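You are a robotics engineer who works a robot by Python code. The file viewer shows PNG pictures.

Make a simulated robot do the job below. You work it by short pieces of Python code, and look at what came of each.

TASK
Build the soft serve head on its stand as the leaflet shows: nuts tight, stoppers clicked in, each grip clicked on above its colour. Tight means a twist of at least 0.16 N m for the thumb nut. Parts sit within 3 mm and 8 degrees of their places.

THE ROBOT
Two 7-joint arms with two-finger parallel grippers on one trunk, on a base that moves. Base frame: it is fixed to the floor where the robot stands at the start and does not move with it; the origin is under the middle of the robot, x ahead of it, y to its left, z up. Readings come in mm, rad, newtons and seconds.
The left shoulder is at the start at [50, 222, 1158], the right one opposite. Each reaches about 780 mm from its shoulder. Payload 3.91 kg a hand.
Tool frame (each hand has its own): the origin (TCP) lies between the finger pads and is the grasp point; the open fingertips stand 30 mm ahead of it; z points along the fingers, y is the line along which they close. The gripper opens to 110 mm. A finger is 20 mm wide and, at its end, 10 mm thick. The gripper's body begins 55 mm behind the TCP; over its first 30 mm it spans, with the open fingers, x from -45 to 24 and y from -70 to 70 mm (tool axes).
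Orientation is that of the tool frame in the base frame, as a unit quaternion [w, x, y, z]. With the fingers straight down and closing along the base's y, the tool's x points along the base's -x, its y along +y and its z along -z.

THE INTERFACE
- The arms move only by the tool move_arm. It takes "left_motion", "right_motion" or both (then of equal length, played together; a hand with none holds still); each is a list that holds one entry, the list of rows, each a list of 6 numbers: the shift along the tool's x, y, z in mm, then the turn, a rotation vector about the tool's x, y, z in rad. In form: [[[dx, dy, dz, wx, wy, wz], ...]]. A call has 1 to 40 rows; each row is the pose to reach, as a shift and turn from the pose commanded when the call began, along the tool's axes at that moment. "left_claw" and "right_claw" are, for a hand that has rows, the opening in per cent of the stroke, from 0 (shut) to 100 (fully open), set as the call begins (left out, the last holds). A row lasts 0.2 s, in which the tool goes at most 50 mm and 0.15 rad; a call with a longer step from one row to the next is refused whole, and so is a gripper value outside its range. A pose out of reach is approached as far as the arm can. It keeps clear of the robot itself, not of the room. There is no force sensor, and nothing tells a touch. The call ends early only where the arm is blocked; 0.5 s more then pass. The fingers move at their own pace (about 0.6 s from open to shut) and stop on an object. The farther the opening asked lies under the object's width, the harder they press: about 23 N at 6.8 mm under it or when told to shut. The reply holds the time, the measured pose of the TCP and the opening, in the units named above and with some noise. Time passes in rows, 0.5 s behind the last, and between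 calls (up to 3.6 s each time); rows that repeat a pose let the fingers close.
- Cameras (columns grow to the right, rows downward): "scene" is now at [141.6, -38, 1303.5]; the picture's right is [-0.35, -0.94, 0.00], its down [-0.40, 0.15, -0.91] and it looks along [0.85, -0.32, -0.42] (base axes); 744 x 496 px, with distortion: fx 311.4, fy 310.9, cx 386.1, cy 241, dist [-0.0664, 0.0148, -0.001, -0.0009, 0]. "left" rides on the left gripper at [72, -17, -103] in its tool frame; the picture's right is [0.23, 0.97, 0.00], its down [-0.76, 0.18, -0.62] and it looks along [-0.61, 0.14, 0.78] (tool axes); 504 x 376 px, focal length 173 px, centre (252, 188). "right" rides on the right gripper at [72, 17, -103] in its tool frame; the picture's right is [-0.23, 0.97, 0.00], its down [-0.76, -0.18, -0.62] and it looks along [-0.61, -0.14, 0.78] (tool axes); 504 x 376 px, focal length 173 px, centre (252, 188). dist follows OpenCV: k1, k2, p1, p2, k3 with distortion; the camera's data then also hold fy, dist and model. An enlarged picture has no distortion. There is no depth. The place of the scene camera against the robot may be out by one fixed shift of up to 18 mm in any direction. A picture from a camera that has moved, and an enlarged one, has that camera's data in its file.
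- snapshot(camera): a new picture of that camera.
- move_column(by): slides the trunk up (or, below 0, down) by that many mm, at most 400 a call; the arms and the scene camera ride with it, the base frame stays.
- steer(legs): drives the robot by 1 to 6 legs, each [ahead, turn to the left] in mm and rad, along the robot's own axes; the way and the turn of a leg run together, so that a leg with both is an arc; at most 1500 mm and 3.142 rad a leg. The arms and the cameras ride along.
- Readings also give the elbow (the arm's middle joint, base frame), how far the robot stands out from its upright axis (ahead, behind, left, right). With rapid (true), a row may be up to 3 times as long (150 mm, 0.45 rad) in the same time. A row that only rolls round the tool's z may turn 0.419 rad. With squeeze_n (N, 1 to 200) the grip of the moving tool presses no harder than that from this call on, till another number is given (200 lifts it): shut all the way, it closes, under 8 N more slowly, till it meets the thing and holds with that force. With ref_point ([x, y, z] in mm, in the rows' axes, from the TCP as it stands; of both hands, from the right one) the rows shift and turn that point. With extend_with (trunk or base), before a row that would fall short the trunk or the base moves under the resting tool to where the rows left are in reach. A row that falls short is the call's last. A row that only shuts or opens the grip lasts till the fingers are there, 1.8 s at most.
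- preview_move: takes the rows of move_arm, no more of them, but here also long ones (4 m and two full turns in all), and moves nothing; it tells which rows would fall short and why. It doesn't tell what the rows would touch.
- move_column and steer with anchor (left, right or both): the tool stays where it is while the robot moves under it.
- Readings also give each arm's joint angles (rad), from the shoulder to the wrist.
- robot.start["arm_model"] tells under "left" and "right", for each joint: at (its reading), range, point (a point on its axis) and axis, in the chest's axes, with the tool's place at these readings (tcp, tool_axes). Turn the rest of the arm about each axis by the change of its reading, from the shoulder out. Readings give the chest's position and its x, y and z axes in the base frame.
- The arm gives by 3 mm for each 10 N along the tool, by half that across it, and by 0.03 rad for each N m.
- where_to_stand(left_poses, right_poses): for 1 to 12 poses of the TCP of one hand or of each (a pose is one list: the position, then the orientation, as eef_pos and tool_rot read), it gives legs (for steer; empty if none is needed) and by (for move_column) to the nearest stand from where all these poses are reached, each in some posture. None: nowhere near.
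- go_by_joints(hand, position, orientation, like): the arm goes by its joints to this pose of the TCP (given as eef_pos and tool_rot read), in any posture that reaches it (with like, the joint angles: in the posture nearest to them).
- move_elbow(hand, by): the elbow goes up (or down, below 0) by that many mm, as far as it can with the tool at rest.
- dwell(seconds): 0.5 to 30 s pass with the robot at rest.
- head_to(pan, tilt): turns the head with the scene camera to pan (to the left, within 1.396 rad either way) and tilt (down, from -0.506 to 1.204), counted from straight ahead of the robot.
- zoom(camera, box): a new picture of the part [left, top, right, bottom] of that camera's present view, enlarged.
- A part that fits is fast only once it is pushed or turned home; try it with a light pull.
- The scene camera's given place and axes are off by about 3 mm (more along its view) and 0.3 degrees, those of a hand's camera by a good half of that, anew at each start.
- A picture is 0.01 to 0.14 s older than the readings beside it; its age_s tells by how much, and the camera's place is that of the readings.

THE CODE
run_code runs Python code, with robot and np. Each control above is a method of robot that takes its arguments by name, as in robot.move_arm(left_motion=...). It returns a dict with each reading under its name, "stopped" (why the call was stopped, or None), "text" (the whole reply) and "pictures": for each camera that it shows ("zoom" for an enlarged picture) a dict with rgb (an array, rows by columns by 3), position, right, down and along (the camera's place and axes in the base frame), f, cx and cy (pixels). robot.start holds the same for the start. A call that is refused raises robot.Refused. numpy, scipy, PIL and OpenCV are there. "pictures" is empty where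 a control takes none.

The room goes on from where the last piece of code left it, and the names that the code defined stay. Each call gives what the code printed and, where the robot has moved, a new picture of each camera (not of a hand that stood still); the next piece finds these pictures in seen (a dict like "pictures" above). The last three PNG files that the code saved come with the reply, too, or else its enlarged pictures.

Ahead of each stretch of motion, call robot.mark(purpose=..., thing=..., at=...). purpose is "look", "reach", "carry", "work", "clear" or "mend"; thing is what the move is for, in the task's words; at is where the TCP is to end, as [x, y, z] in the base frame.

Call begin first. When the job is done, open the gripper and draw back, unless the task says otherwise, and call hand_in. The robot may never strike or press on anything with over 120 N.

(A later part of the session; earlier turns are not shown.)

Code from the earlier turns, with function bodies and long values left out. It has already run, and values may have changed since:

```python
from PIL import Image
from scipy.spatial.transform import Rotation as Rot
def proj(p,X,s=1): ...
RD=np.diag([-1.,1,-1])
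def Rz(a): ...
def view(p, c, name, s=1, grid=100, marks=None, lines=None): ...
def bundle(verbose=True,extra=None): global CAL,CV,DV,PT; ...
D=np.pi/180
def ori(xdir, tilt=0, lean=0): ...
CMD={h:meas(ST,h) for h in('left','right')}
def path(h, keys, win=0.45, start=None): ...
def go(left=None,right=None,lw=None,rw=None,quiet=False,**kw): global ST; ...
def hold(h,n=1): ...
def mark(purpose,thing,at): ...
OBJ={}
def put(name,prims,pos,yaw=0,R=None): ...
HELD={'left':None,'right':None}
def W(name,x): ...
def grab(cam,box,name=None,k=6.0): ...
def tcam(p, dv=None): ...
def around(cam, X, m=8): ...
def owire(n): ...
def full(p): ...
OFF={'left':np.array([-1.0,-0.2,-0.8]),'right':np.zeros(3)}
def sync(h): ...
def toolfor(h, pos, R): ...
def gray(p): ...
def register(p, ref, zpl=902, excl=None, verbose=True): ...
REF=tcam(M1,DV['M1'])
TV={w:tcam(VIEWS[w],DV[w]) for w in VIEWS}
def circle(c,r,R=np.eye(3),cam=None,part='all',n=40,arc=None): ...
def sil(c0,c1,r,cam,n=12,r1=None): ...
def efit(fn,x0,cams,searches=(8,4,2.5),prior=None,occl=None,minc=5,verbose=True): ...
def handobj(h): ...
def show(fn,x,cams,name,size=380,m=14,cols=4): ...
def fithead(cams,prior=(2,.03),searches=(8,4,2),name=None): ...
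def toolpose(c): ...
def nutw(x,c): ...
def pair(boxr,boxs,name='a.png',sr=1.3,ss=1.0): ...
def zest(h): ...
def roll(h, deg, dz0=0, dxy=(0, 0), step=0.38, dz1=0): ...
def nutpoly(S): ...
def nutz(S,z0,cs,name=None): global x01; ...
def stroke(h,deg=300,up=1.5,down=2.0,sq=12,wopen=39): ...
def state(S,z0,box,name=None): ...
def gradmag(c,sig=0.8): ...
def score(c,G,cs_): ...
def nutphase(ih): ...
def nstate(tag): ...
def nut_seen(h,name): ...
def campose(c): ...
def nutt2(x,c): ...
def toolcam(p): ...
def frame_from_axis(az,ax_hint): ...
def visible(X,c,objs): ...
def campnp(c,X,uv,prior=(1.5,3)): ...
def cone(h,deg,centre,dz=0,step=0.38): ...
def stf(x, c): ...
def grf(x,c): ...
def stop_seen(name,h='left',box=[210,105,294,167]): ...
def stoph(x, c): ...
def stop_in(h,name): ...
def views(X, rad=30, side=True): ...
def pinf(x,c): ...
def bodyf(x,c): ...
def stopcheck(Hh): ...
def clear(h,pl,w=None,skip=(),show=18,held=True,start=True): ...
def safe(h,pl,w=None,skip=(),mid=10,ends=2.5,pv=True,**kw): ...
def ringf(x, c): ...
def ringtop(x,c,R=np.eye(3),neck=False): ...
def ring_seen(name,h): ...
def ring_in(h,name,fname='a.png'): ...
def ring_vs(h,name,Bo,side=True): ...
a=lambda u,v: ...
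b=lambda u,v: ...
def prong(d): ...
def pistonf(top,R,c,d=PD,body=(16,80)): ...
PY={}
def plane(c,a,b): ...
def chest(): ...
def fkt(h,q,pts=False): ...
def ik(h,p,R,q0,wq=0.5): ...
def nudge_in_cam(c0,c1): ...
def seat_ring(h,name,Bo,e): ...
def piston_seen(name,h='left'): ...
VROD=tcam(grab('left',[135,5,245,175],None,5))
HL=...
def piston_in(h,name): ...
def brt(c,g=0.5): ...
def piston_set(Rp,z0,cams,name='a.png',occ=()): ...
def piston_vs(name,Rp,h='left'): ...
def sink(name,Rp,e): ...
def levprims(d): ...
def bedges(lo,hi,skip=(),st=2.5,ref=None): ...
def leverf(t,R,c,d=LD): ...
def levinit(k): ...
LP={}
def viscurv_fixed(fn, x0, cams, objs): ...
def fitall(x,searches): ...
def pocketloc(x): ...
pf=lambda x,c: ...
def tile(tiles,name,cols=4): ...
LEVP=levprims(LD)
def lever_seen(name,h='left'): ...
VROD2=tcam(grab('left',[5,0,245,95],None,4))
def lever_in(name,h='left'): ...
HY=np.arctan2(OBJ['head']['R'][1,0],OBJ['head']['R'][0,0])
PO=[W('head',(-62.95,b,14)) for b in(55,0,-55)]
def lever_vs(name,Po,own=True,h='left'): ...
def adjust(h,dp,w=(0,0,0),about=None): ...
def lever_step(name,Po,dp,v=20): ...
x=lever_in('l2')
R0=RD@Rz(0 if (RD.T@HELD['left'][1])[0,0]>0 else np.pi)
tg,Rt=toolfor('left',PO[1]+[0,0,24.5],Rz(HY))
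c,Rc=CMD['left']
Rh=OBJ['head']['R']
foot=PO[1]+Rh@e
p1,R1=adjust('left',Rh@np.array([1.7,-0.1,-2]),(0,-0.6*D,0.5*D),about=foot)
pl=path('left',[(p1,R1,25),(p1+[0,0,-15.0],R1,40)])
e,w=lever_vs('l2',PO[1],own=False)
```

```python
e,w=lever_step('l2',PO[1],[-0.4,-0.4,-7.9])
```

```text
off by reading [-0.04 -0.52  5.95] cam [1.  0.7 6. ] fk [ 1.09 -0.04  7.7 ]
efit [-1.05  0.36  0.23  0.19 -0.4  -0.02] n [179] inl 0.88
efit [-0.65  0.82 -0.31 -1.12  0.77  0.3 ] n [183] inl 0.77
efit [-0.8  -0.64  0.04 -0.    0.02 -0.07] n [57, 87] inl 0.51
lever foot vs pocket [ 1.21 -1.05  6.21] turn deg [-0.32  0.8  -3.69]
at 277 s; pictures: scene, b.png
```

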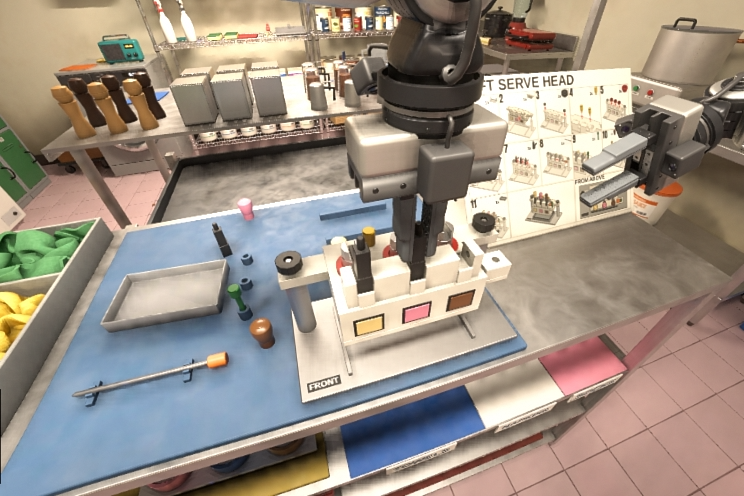

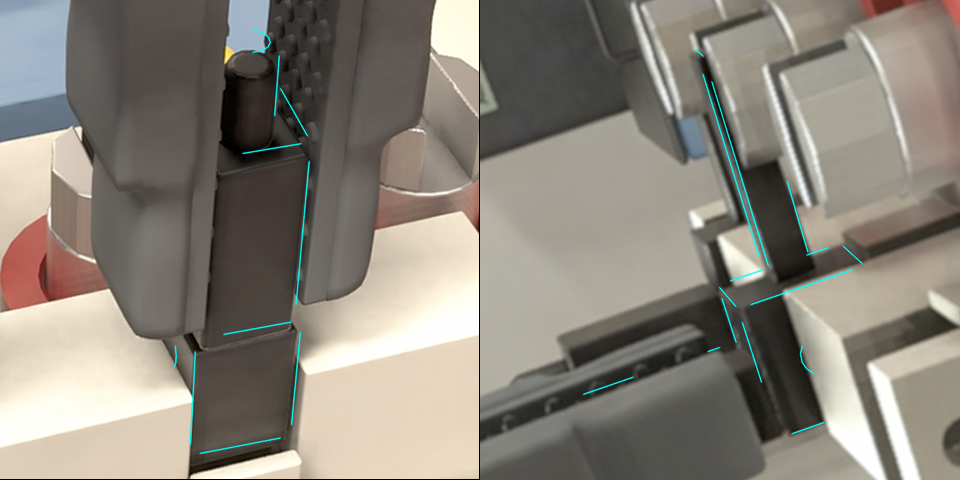

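```python
cs,cr=views(PO[1]+[0,0,25],rad=40)
Rh=OBJ['head']['R']
def levfit(name,Po,cams,x0,pri):
    pose_=lambda x:(Po+Rh@x[:3],Rot.from_rotvec(x[3:]).as_matrix()@Rh)
    t0,R0=pose_(np.array(x0,float))
    oc=[dict(pr=LEVP,t=t0,R=R0),'head',handobj('left')]+[k for k in list(PY)+['l1','l2','l3','nut1'] if k!=name]
    fn=viscurv_fixed(lambda x,cc:leverf(*pose_(x),cc),np.array(x0,float),cams,oc)
    x=efit(fn,x0,cams,(8,4,2),prior=pri,minc=3);return x,fn
x,fn=levfit('l2',PO[1],[cs,cr],[1.0,0,4.8,0,0,0],[2,2,1,.015,.015,.015])
print(x[:3],x[3:]/D)
show(fn,x,[cs,cr],'b.png',600,15)
hl=[a@Rh.T+OBJ['head']['t'] for a in HL]
uv=proj(cs,PO[1]+[-13,0,5]);b=[uv[0]-70,uv[1]-80,uv[0]+70,uv[1]+50]
t1=view(cs,b,None,4,0);t2=view(cs,b,None,4,0,lines=owire('head'));tile([t1,t2],'a.png')
```

```text
efit [-0.94  0.3  -0.11  0.18 -0.83  0.08] n [180] inl 0.89
efit [-0.68  0.9  -0.59 -0.3   1.15  0.15] n [193] inl 0.75
efit [ 0.76  0.29  4.99  0.    0.01 -0.  ] n [63, 89] inl 0.60
[0.76 0.29 4.99] [ 0.26  0.4  -0.08]
at 277 s; pictures: b.png, a.png
```

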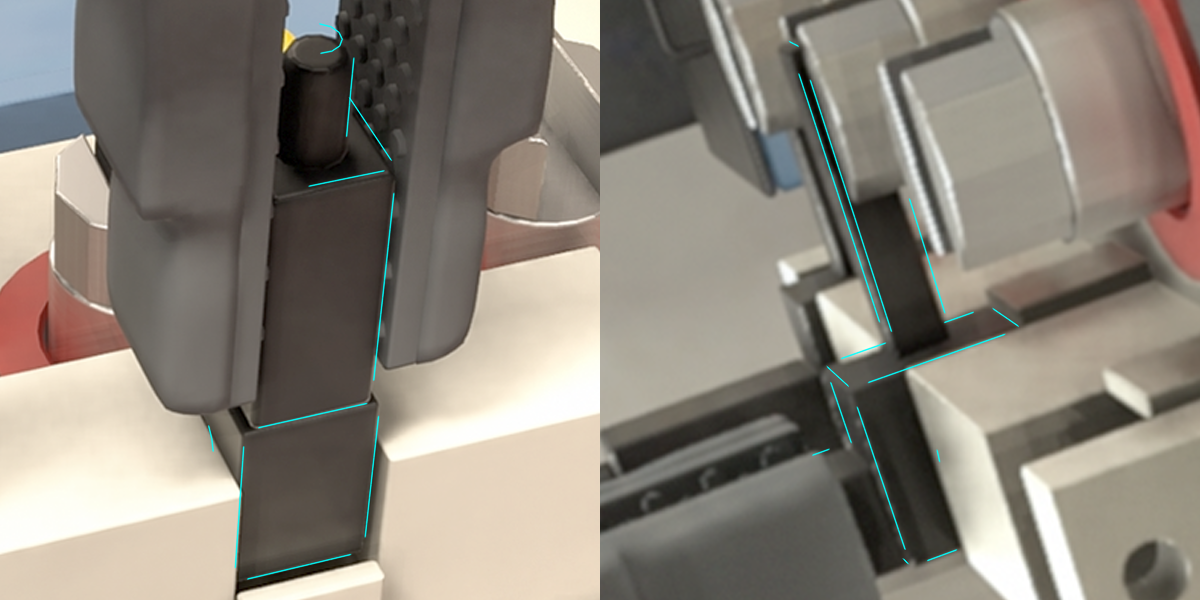

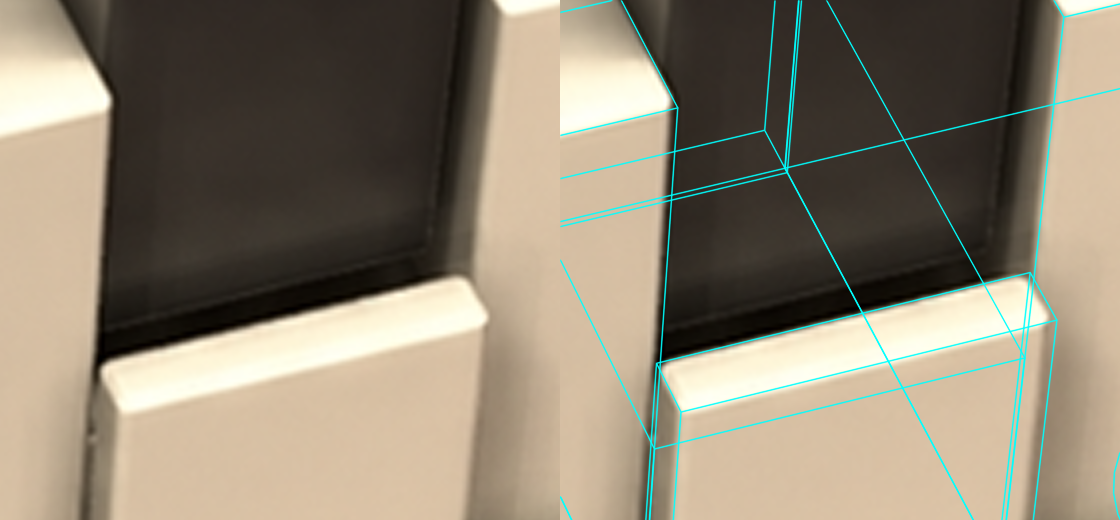

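```python
c,Rc=CMD['left']
mark('carry','lever',c)
pl=path('left',[(c+Rh@[-0.5,0,5.5],None,25),(c+Rh@[-1.3,0,6.0],None,6),(c+Rh@[-1.3,0,0.3],None,14)],win=0.25)
go(pl,quiet=True);OFF['left']=zest('left')-CMD['left'][0];sync('left')
cs,cr=views(PO[1]+[0,0,25],rad=40)
z0=(Rh.T@(OBJ['l2']['t']-PO[1]));print(z0)
x,fn=levfit('l2',PO[1],[cs,cr],[0,0,max(0,z0[2]-0.8),0,0,0],[2,2,1,.015,.015,.015]);print(x[:3],x[3:]/D)
show(fn,x,[cs,cr],'b.png',520,15)
```

```text
off by reading [0.47 0.79 2.75] cam [-0.18  1.    1.59] fk [-0.82  0.79  1.7 ]
efit [ 0.01 -0.15  0.07  0.38  0.13 -0.1 ] n [180] inl 0.90
efit [ 0.33  0.12  0.03 -2.56  1.14  0.97] n [202] inl 0.70
[-0.15  0.4   1.93]
efit [ 0.16 -0.47  0.69 -0.01 -0.01 -0.06] n [43, 50] inl 0.73
[ 0.16 -0.47  0.69] [-0.49 -0.61 -3.25]
at 278 s; pictures: scene, left, b.png
```

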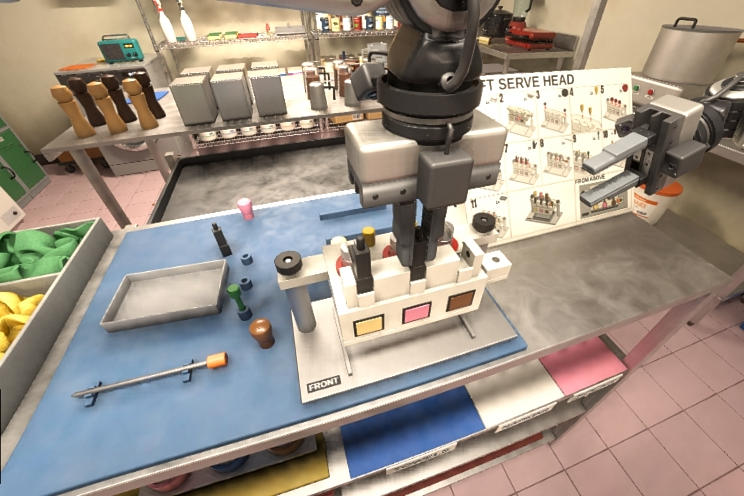

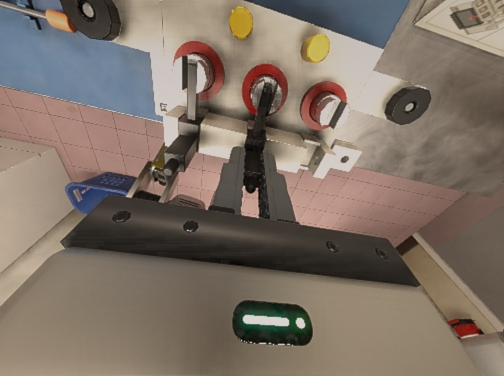

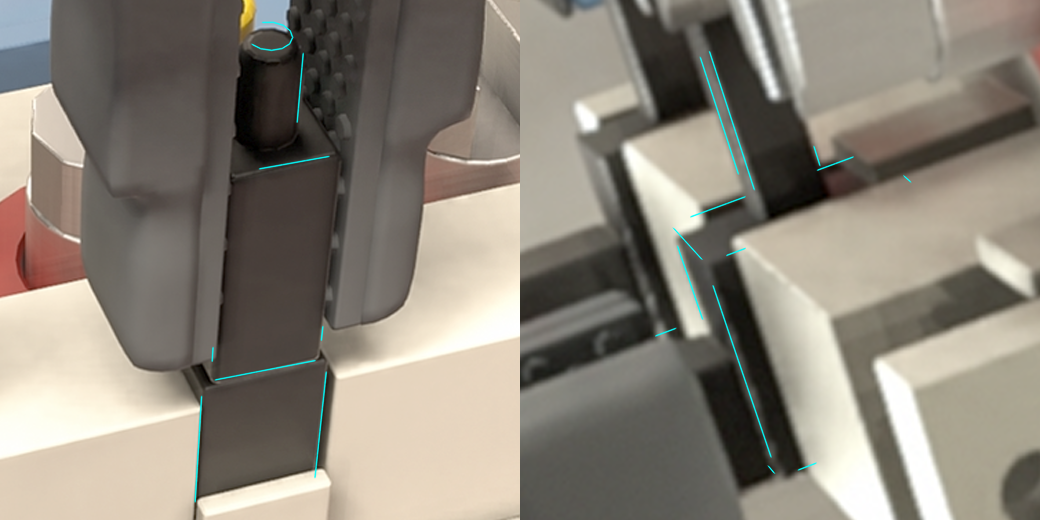

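```python
put('l2',LEVP,PO[1],HY);HELD['left']=None
c,Rc=CMD['left'];OFF['left']=np.zeros(3)
g3=W('l3',(-5,0,56));R3=ori(LP['l3'][2]/D)
pl=hold('left',2)+path('left',[(c+[0,0,58],None,120),(c+[60,55,64],None,240),(g3+[-25,-25,100],R3,240),(g3+[0,0,52],R3,160)])
safe('left',pl[3:],30,ends=1,mid=2.5)
mark('clear','lever',c+[0,0,58])
go(pl[:5],lw=30,quiet=True)
mark('reach','lever',g3)
go(pl[5:])
d,dy=lever_seen('l3')
cs,cr=views(PO[1]+[0,0,25],rad=60)
uv=proj(cs,PO[1]+[0,25,30]);view(cs,[uv[0]-300,uv[1]-230,uv[0]+300,uv[1]+200],'b.png',1.6,0,lines=owire('l1')+owire('l2'))
```

```text
clear left 13 rows; l2 7.0@2[-8, 15, 30]; l3 14.5@12[-2, -15, 30]
left tcp [ 884.16 -164.08 1003.8 ] off [-0.09  1.18  1.3 ] rot off mrad [-2.38  1.53  1.33] w 30.4 q [1.812, 0.541, -1.937, 1.016, -1.265, 1.478, 0.923] elbow [ 639.   -8. 1211.]
t 282.3 chest [220.0, -330.3, 1157.2] stopped None
efit [ 888.79 -164.36    0.28] n [193] inl 0.78
post minus hand [ 1.11 -3.01] yaw vs hand deg -0.6648863951211264 hand by cam [-1.37  2.54  0.32]
efit [-0.15  0.25 -1.34 -1.78 -1.51 -0.33] n [242] inl 0.91
efit [-0.05  0.19 -0.45 -1.    1.07  0.36] n [205] inl 0.74
at 282 s; pictures: scene, left, a.png, b.png
```

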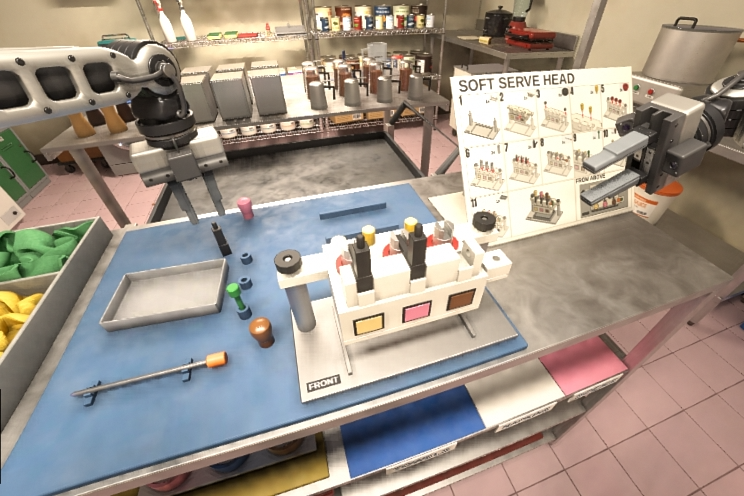

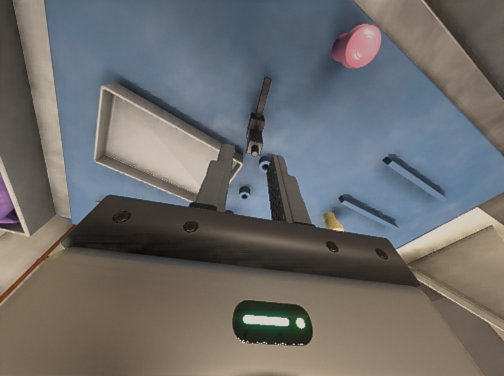

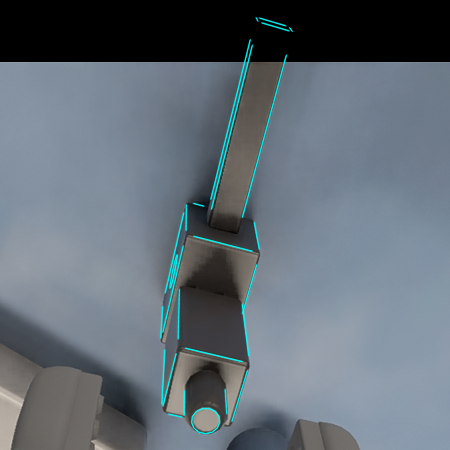

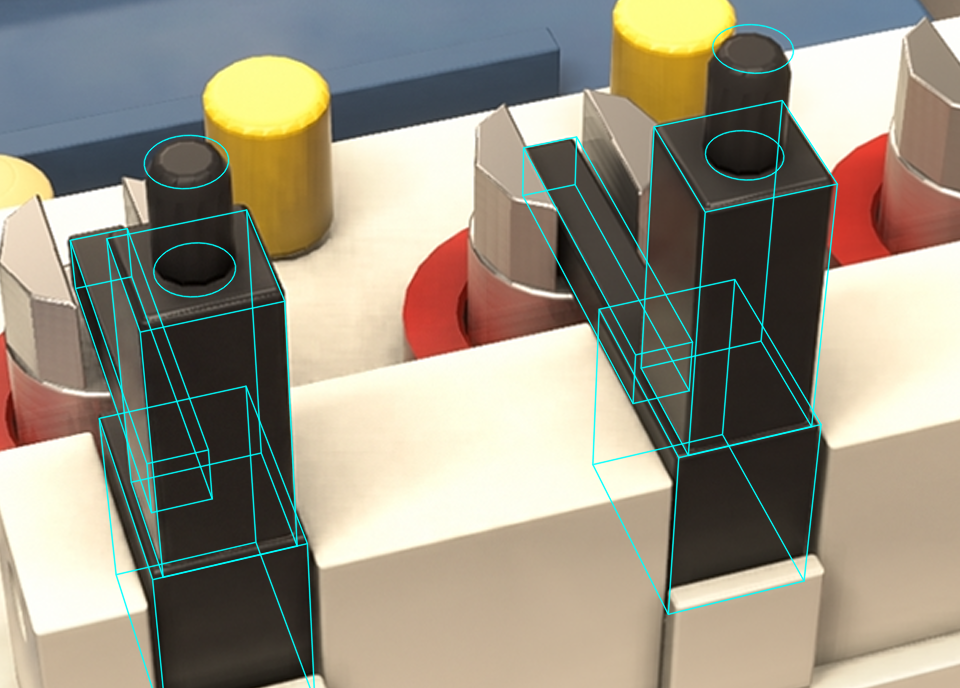

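```python
VPINK2=tcam(grab('left',[322,12,392,80],None,6));view(VPINK2,full(VPINK2),'c.png',1)
c,Rc=CMD['left'];tg=c+[d[0]*0.8,d[1]*0.7,-52]
mark('reach','lever',tg)
pl=path('left',[(tg,Rz(dy*0.7)@Rc,110)]);clear('left',pl,30)
go(pl,quiet=True)
go(hold('left',1),lw=0)
x=lever_in('l3')
```

```text
clear left 5 rows; l3 5.4@4[8, -15, 30]
left tcp [ 884.08 -167.12  949.9 ] off [-1.05  0.25 -0.6 ] rot off mrad [-1.96 -0.42  3.47] w 12.9 q [1.735, 0.525, -1.988, 1.014, -1.267, 1.367, 0.92] elbow [ 645.  -12. 1196.]
t 284.3 chest [220.0, -330.4, 1157.0] stopped None
efit [ 2.2  -0.35 -1.43 -0.01 -0.01 -0.  ] n [133] inl 0.88
in hand [ 2.2  -0.35 -1.43] [-0.45 -0.78 -0.22]
at 284 s; pictures: scene, left, c.png, a.png
```

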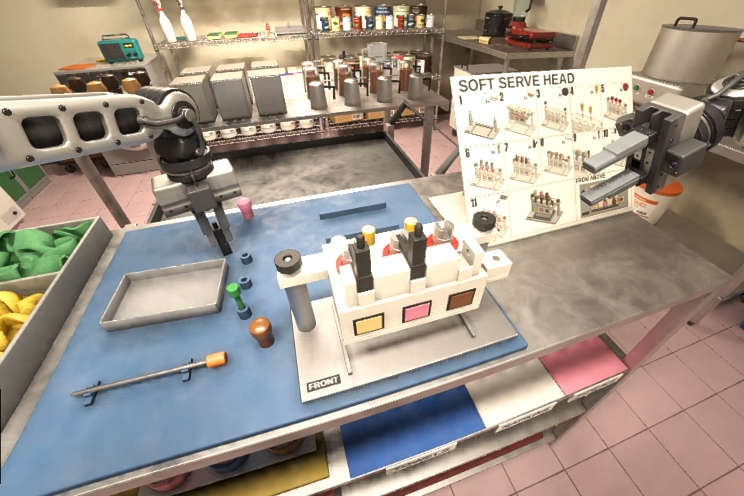

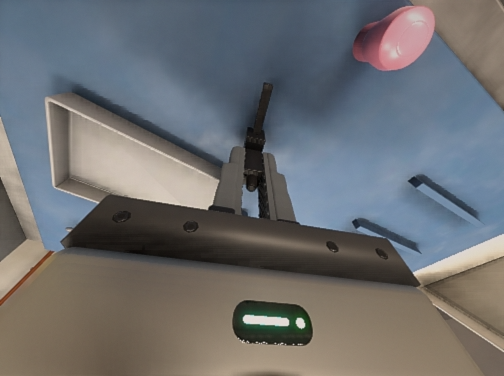

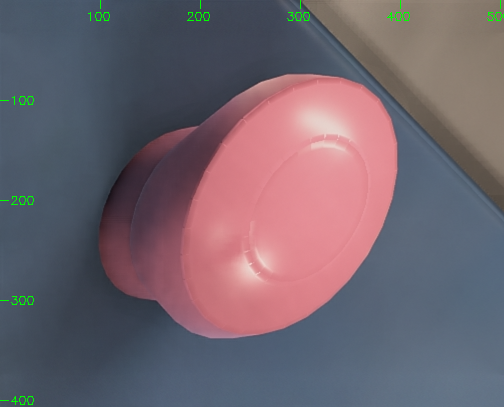

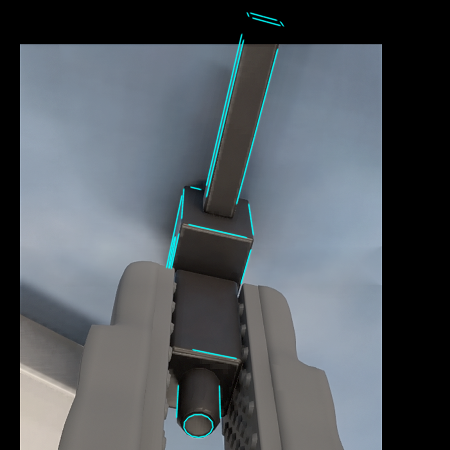

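```python
VPINK3=tcam(grab('left',[345,0,445,80],None,5))
R0=RD@Rz(0 if (RD.T@HELD['left'][1])[0,0]>0 else np.pi);HELD['left']=('l3',R0,np.array([x[0]-0.4,0,x[2]+0.3])-R0@[-5,0,56]);print(HELD['left'])
OFF['left']=np.zeros(3);sync('left')
c,Rc=CMD['left'];tg,Rt=toolfor('left',PO[2]+[0,0,24.0],Rz(HY))
pl=path('left',[(c+[0,0,45],None,150),(np.array([820,-260,1085]),None,240),(np.array([745,-350,1128]),Rt,240),(np.array([655,-458,1128]),Rt,230),(tg+[3,0,14],Rt,160),(tg,Rt,80)])
safe('left',pl,13.5,ends=-1,mid=6)
mark('carry','lever',tg-[0,0,24.0])
go(pl)
OFF['left']=zest('left')-CMD['left'][0];sync('left')
e,w=lever_vs('l3',PO[2],own=False)
```

```text
('l3', array([[ 1.,  0.,  0.],
       [ 0., -1.,  0.],
       [ 0.,  0., -1.]]), array([ 6.8 ,  0.  , 54.87]))
clear left 15 rows; l3>head 3.1@14[19, -8, 55]; l3>table 7.5@0[-5, 8, 55]; l3>p3 11.2@14[41, 3, 47]; shelf 16.6@6[47, 8, -245]
left tcp [ 614.84 -470.65 1106.5 ] off [ 0.58 -0.08  0.86] rot off mrad [ 2.14 -1.85  4.25] w 12.9 q [2.087, -0.072, -1.717, 1.358, -1.028, 1.518, 1.597] elbow [ 604. -184. 1304.]
t 287.7 chest [220.7, -329.4, 1159.1] stopped None
off by reading [ 0.58 -0.08  0.86] cam [2.49 0.37 1.59] fk [2.09 0.03 1.45]
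efit [-0.42  0.04 -0.01 -0.19 -0.32 -0.41] n [208] inl 0.92
efit [ 0.34  0.49  0.1  -4.08  3.14  0.22] n [170] inl 0.75
efit [-0.9  -0.14 -1.96  0.01  0.01  0.  ] n [106, 140] inl 0.70
lever foot vs pocket [ 0.87 -0.01 23.34] turn deg [0.21 0.66 0.07]
at 288 s; pictures: scene, left, b.png
```

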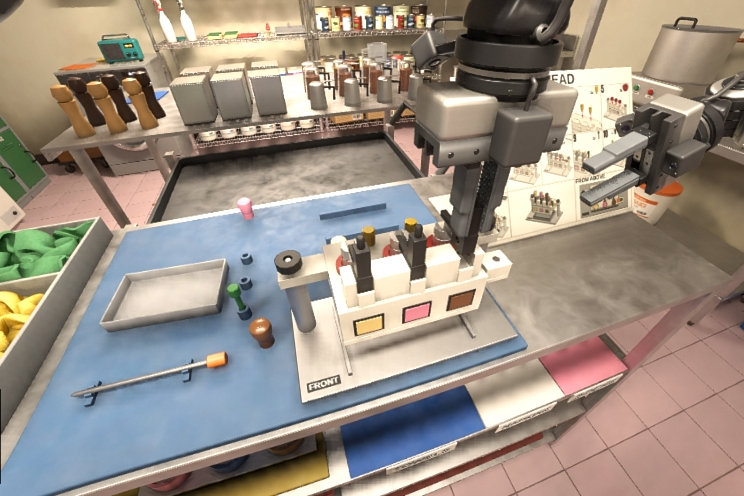

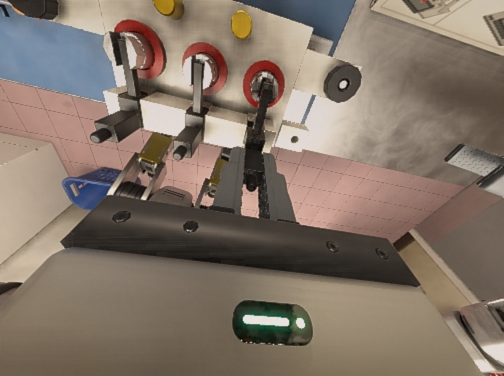

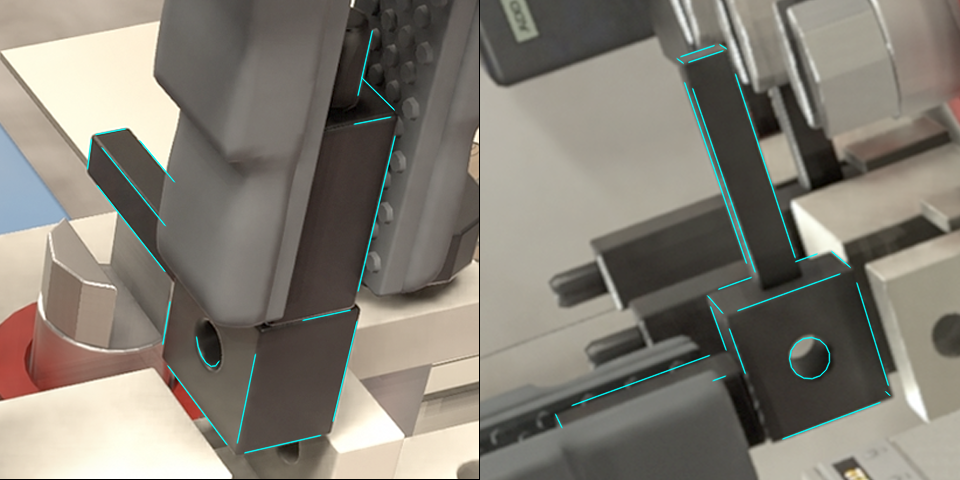

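```python
c,Rc=CMD['left']
pl=path('left',[(c+Rh@[-1.0,0,-2],None,25),(c+Rh@[-1.1,0,-16.3],None,40)])
go(pl,quiet=True);OFF['left']=zest('left')-CMD['left'][0];sync('left')
cs,cr=views(PO[2]+[0,0,25],rad=40)
z0=(Rh.T@(OBJ['l3']['t']-PO[2]));print(z0)
x,fn=levfit('l3',PO[2],[cs,cr],[z0[0]-0.9,0,z0[2]-1.8,0,0.008,0],[2,2,1.5,.01,.01,.007]);print(x[:3],x[3:]/D)
show(fn,x,[cs,cr],'b.png',520,15)
```

```text
off by reading [-0.14  0.37  0.36] cam [1.16 0.14 0.21] fk [1.44 0.72 1.14]
efit [-0.03  0.09  0.2  -0.09  0.11 -0.72] n [190] inl 0.92
efit [ 0.1   0.19 -0.03 -3.26  2.55 -0.01] n [186] inl 0.63
[-0.22  0.44  8.27]
efit [-1.66  0.54  7.37  0.01  0.01  0.  ] n [61, 100] inl 0.69
[-1.66  0.54  7.37] [0.46 0.71 0.04]
at 289 s; pictures: scene, left, b.png
```

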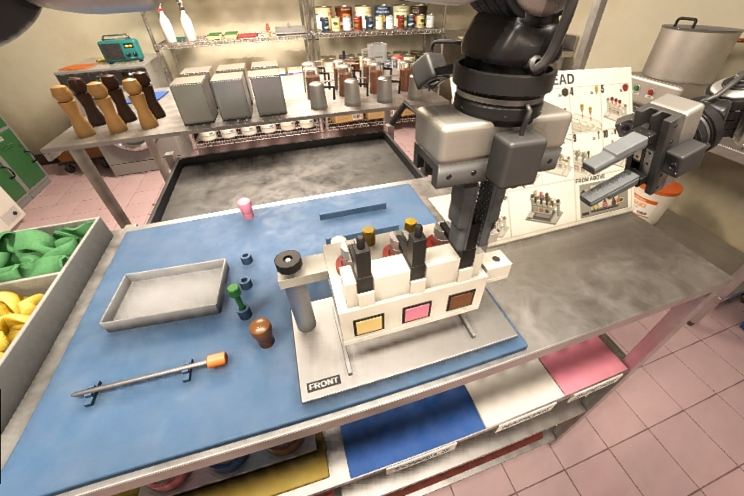

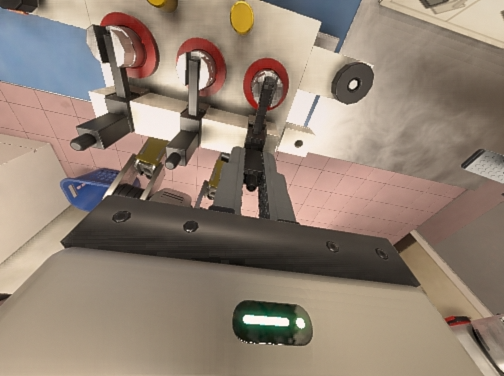

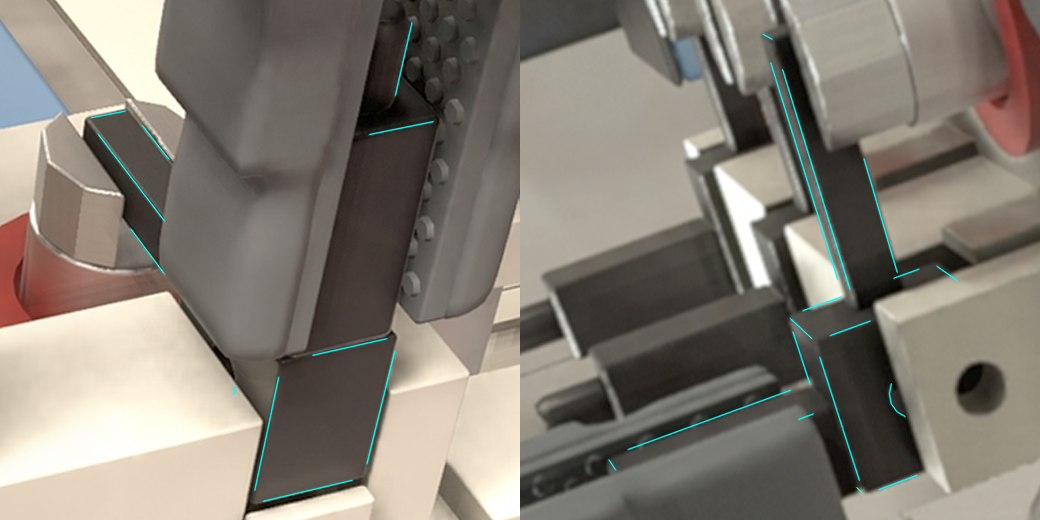

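```python
c,Rc=CMD['left']
pl=path('left',[(c+Rh@[0.9,-0.3,-3.8],None,15),(c+Rh@[1.9,-0.4,-4.8],None,4),(c+Rh@[1.5,-0.4,-7.8],None,12)],win=0.25)
go(pl,quiet=True);OFF['left']=zest('left')-CMD['left'][0];sync('left')
cs,cr=views(PO[2]+[0,0,25],rad=40)
z0=(Rh.T@(OBJ['l3']['t']-PO[2]));print(z0)
x,fn=levfit('l3',PO[2],[cs,cr],[0,0,max(0,z0[2]-1.2),0,0.005,0],[2,2,1.5,.01,.01,.007]);print(x[:3],x[3:]/D)
show(fn,x,[cs,cr],'b.png',520,15)
```

```text
off by reading [-1.46  0.77  6.46] cam [0.44 0.45 6.04] fk [-1.1  -0.99  6.6 ]
efit [-0.21  0.12 -0.15 -0.46 -0.18 -0.38] n [190] inl 0.93
efit [-0.52  0.27 -0.23 -1.38  1.22 -0.25] n [186] inl 0.72
[-0.24 -0.27  6.27]
efit [-1.88  1.27  5.88  0.03  0.03 -0.01] n [63, 96] inl 0.69
[-1.88  1.27  5.88] [ 1.56  1.84 -0.53]
at 290 s; pictures: scene, b.png
```

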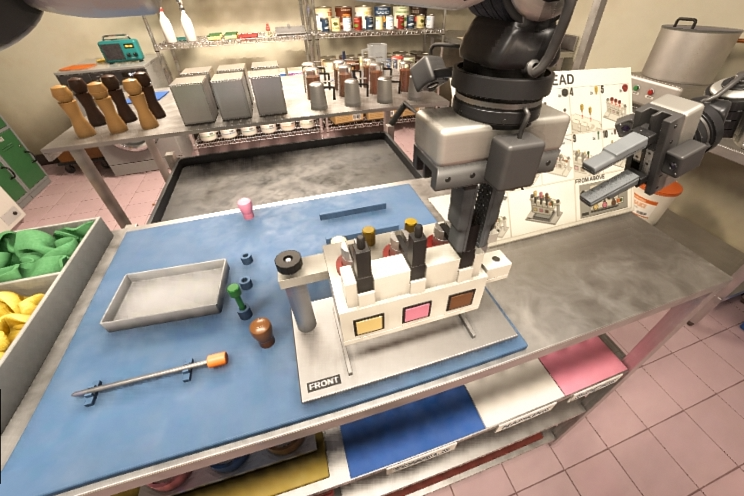

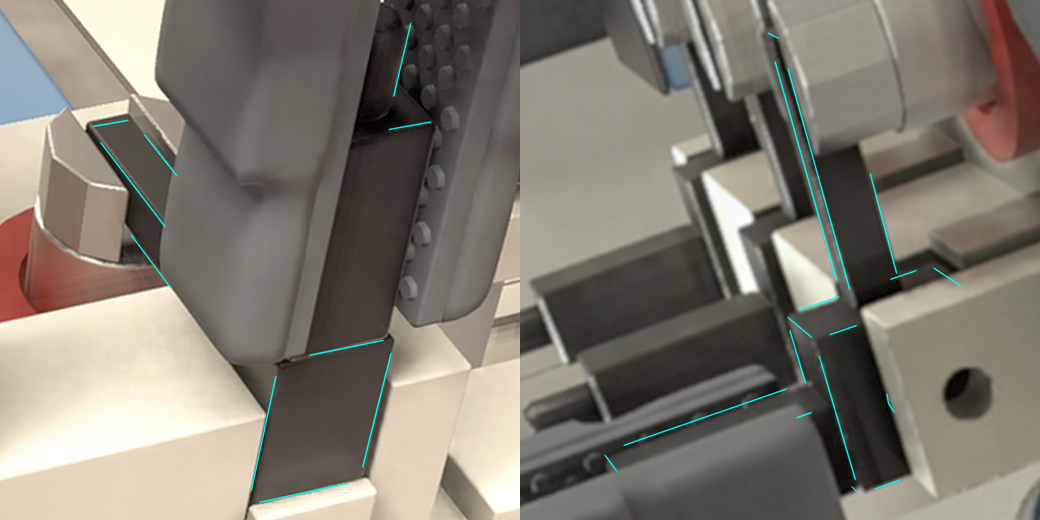

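```python
c,Rc=CMD['left']
pl=path('left',[(c+Rh@[0.3,0,6.6],None,25)],win=0.25)
go(pl,quiet=True);OFF['left']=zest('left')-CMD['left'][0];sync('left')
cs,cr=views(PO[2]+[0,0,25],rad=40)
z0=(Rh.T@(OBJ['l3']['t']-PO[2]));print(z0)
x,fn=levfit('l3',PO[2],[cs,cr],[z0[0]-1,0,z0[2]-1.2,0,0.01,0],[2,2,1.5,.007,.01,.007]);print(x[:3],x[3:]/D)
show(fn,x,[cs,cr],'b.png',520,15)
uv=proj(cs,PO[2]+[-13,0,5]);b=[uv[0]-70,uv[1]-80,uv[0]+70,uv[1]+50];view(cs,b,'a.png',4,0);
```

```text
off by reading [0.66 0.91 0.16] cam [ 1.57  0.48 -0.09] fk [1.51 0.64 0.44]
efit [ 0.08  0.09  0.18 -0.1   0.35 -0.88] n [192] inl 0.93
efit [ 0.04  0.23  0.03 -3.31  2.21 -0.03] n [190] inl 0.70
[2.01 0.3  6.67]
efit [0.3  0.03 5.46 0.   0.02 0.01] n [58, 86] inl 0.65
[0.3  0.03 5.46] [0.15 1.02 0.41]
at 291 s; pictures: scene, b.png, a.png
```

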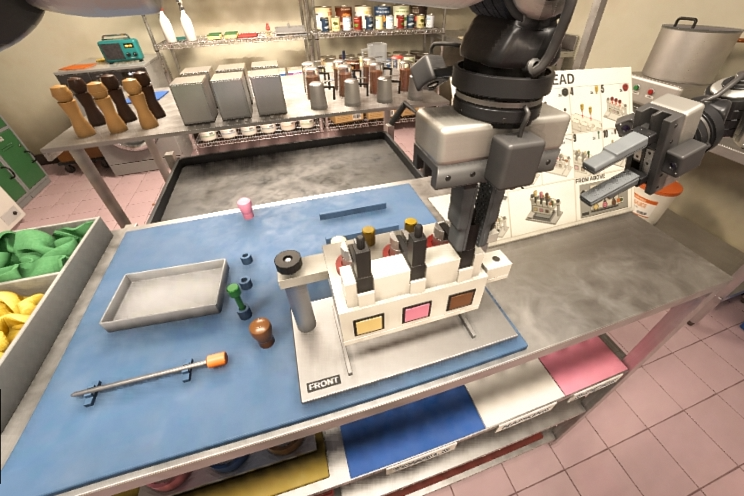

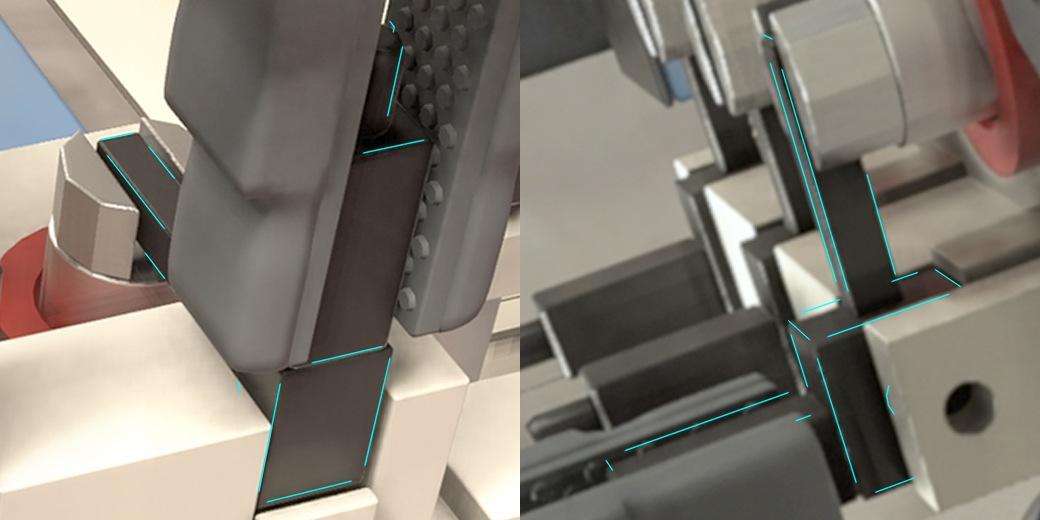

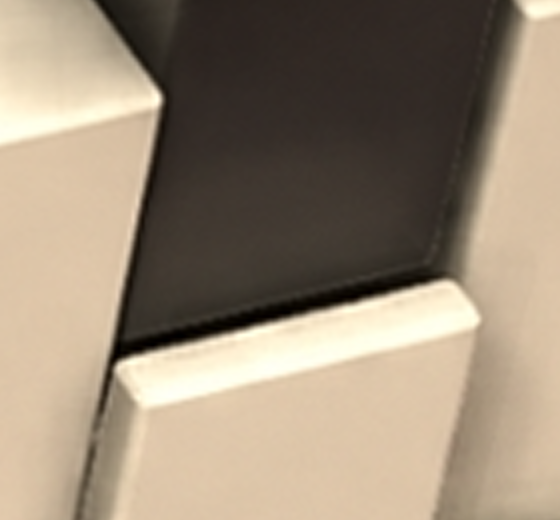

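```python
c,Rc=CMD['left']
pl=path('left',[(c+Rh@[-0.1,0,-6.0],None,20)],win=0.25)
go(pl,quiet=True);OFF['left']=zest('left')-CMD['left'][0];sync('left')
cs,cr=views(PO[2]+[0,0,25],rad=40)
z0=(Rh.T@(OBJ['l3']['t']-PO[2]));print(z0)
x,fn=levfit('l3',PO[2],[cs,cr],[0,0,max(0,z0[2]-1.2),0,0.005,0],[2,2,1.5,.007,.01,.007]);print(x[:3],x[3:]/D)
show(fn,x,[cs,cr],'b.png',520,15)
```

```text
off by reading [0.67 0.69 0.26] cam [ 2.29 -0.59  0.17] fk [1.56 0.64 1.35]
efit [-0.14  0.03  0.11 -0.17 -0.   -0.43] n [190] inl 0.90
efit [-0.01  0.23  0.47 -3.87  2.23 -0.03] n [192] inl 0.69
[ 2.17 -0.13  1.09]
efit [ 0.89 -0.2   0.16  0.01 -0.    0.01] n [47, 62] inl 0.74
[ 0.89 -0.2   0.16] [ 0.36 -0.17  0.63]
at 292 s; pictures: scene, left, b.png
```

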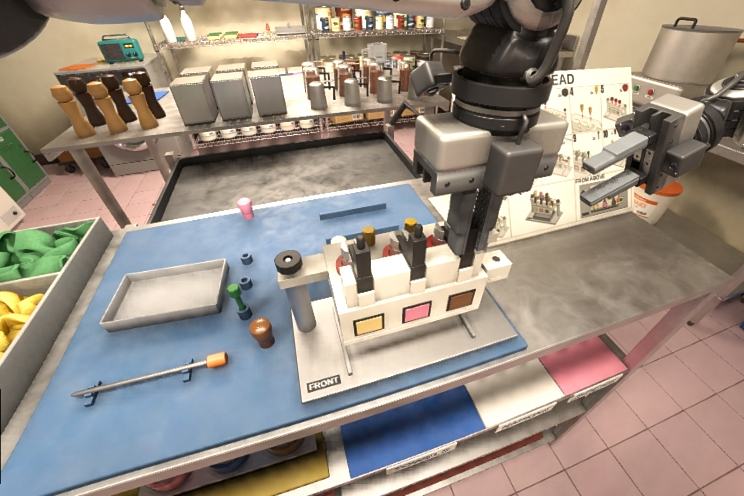

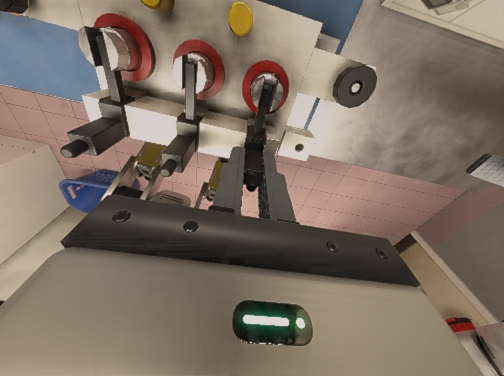

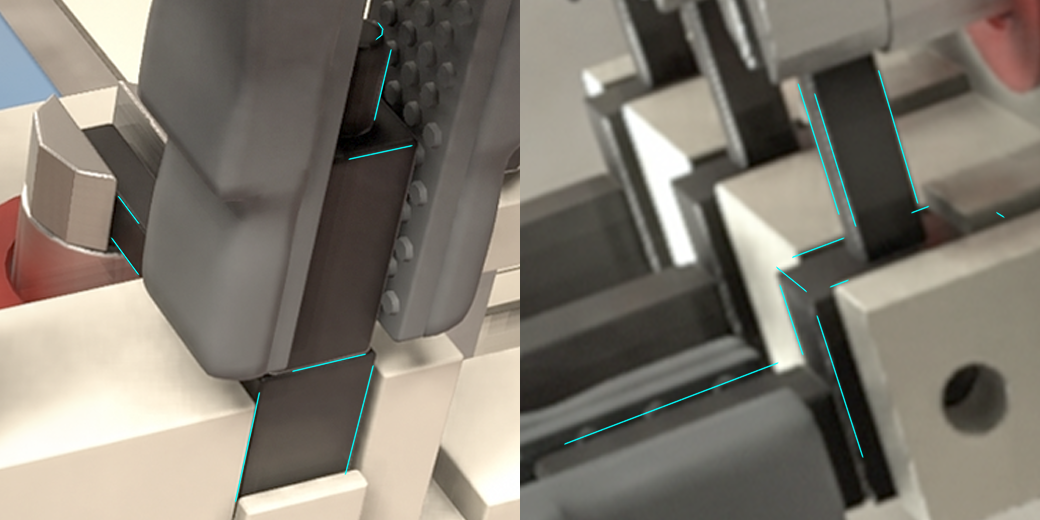

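```python
pts=[[659+a,v,904+z] for a in(-15,15) for v in(5,-195) for z in(-12,12)]
SROD=tcam(grab('scene',around('scene',pts,6)),DV['M1'])
SROD=register(SROD,REF)
print({k:(type(globals()[k]),globals()[k]['position'],globals()[k]['f'],globals()[k]['rgb'].shape) for k in ['VROD','VROD2','VGR','VVAN','VTR','SROD']})
print(TV.keys())
ts=[]
for c in [SROD,VROD,VROD2]:
    uv=proj(c,np.array(pts));lo=uv.min(0)-10;hi=uv.max(0)+10;s=900/max(hi-lo)
    ts.append(view(c,[*lo,*hi],None,s,0,lines=owire('rod')))
for t,n in zip(ts,['a.png','b.png','c.png']): Image.fromarray(t).save(n)
```

```text
register n 26 median shift [ 1.55 -0.16] dv [ 0.01  0.04  0.24 -0.11 -0.08  0.68] med err 0.16424970433956787
{'VROD': (<class 'dict'>, array([ 582.63, -128.17, 1130.91]), 865, (850, 550, 3)), 'VROD2': (<class 'dict'>, array([ 634.7 ,   10.31, 1106.42]), 692, (380, 960, 3)), 'VGR': (<class 'dict'>, array([ 582.63, -128.17, 1130.91]), 865, (500, 525, 3)), 'VVAN': (<class 'dict'>, array([ 855.13, -451.8 , 1075.29]), 1038.0, (376, 504, 3)), 'VTR': (<class 'dict'>, array([ 720.74, -217.87, 1088.31]), 519, (376, 540, 3)), 'SROD': (<class 'dict'>, array([ 408.96, -321.58, 1267.64]), 1868.3999999999999, (593, 1354, 3))}
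dict_keys(['M0', 'ML0', 'MR0', 'M1', 'ML1', 'MR1', 'ML2'])
at 292 s; pictures: a.png, b.png, c.png
```

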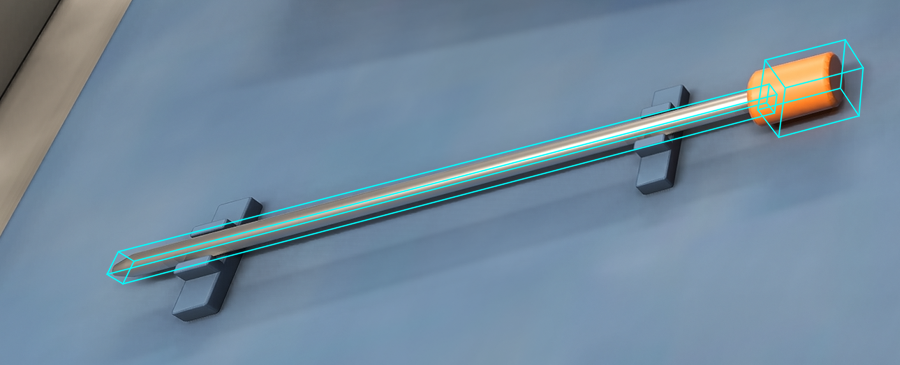

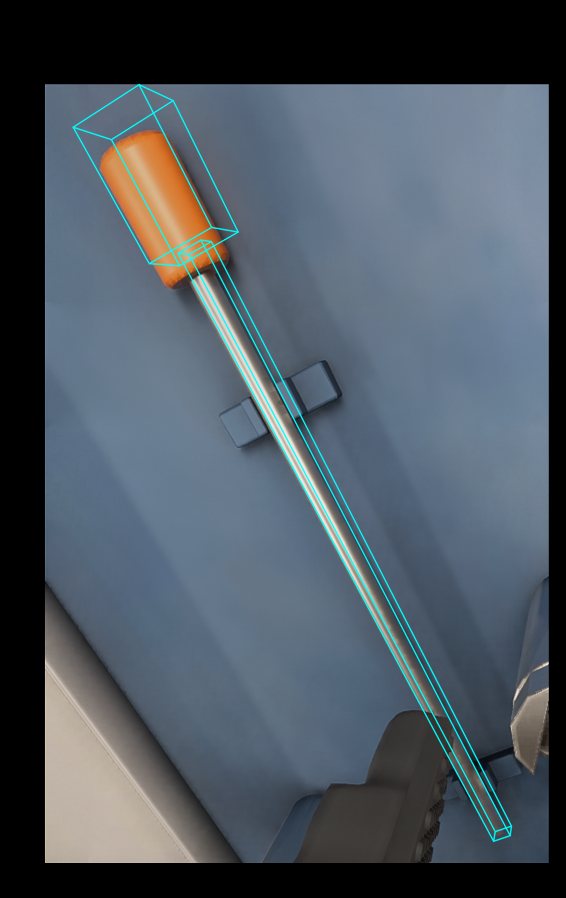

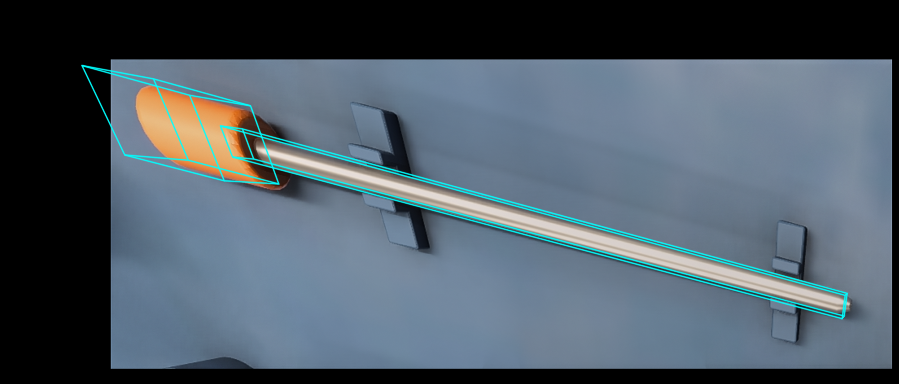

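```python
RY=np.array([[1,0,0],[0,0,1],[0,-1,0.]])  # z -> y
def rodf(t,R,c,d,knob=True,s0=3):
    ax=R[:,1];Rc_=R@RY;L=[]
    L+=sil(t+ax*s0,t+ax*(d['L']-d['tl']-1),d['r'],c,50)
    L+=sil(t+ax*(d['L']-d['tl']+0.7),t+ax*(d['L']-0.7),d['r']-(d['r']-d['rt'])*0.7/d['tl'],c,6,r1=d['rt']+(d['r']-d['rt'])*0.7/d['tl'])
    side=(c['position']-t)@ax
    L+=[circle(t+ax*d['L'],d['rt'],Rc_,c,'all' if side>d['L'] else 'near',n=12)]
    if knob:
        L+=sil(t-ax*2.5,t-ax*(d['kl']-2.5),d['kr'],c,14)
        L+=[circle(t-ax*0.3,d['kr']-1.0,Rc_,c,'far' if side>0 else 'near',n=24,arc=1.0),circle(t-ax*(d['kl']-0.3),d['kr']-1.0,Rc_,c,'far' if side<-d['kl'] else 'near',n=24,arc=1.0)]
    return L
keys=['r','L','kr','kl','tl','rt']
def fn(x,c): 
    return rodf(x[:3],Rot.from_rotvec([x[3],0,x[4]]).as_matrix(),c,dict(zip(keys,x[5:])))
cams=[SROD,VROD,VROD2]
x0=np.array([658.5,-162,904,0,0,3,157,7.5,21,6,1])
fv=viscurv_fixed(fn,x0,cams,[handobj('left')])
x=efit(fv,x0,cams,(12,6,3),prior=[3,4,3,.01,.02,.5,5,1,3,2,.5],minc=3)
print(np.round(x,3).tolist())
ts=[]
for c in cams:
    cs_=fv(x,c);uv=proj(c,np.vstack(cs_));lo=uv.min(0)-25;hi=uv.max(0)+25;s=1100/max(hi-lo)
    ts.append(view(c,[*lo,*hi],None,s,0,lines=cs_))
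for t,n in zip(ts,['a.png','b.png','c.png']): Image.fromarray(t).save(n)
```

```text
efit [ 659.44 -161.75  905.68   -0.      0.01    2.94  157.22    7.85   22.37    3.25    0.37] n [170, 133, 157] inl 0.65
[659.443, -161.746, 905.682, -0.002, 0.007, 2.937, 157.219, 7.852, 22.366, 3.252, 0.369]
at 292 s; pictures: a.png, b.png, c.png
```

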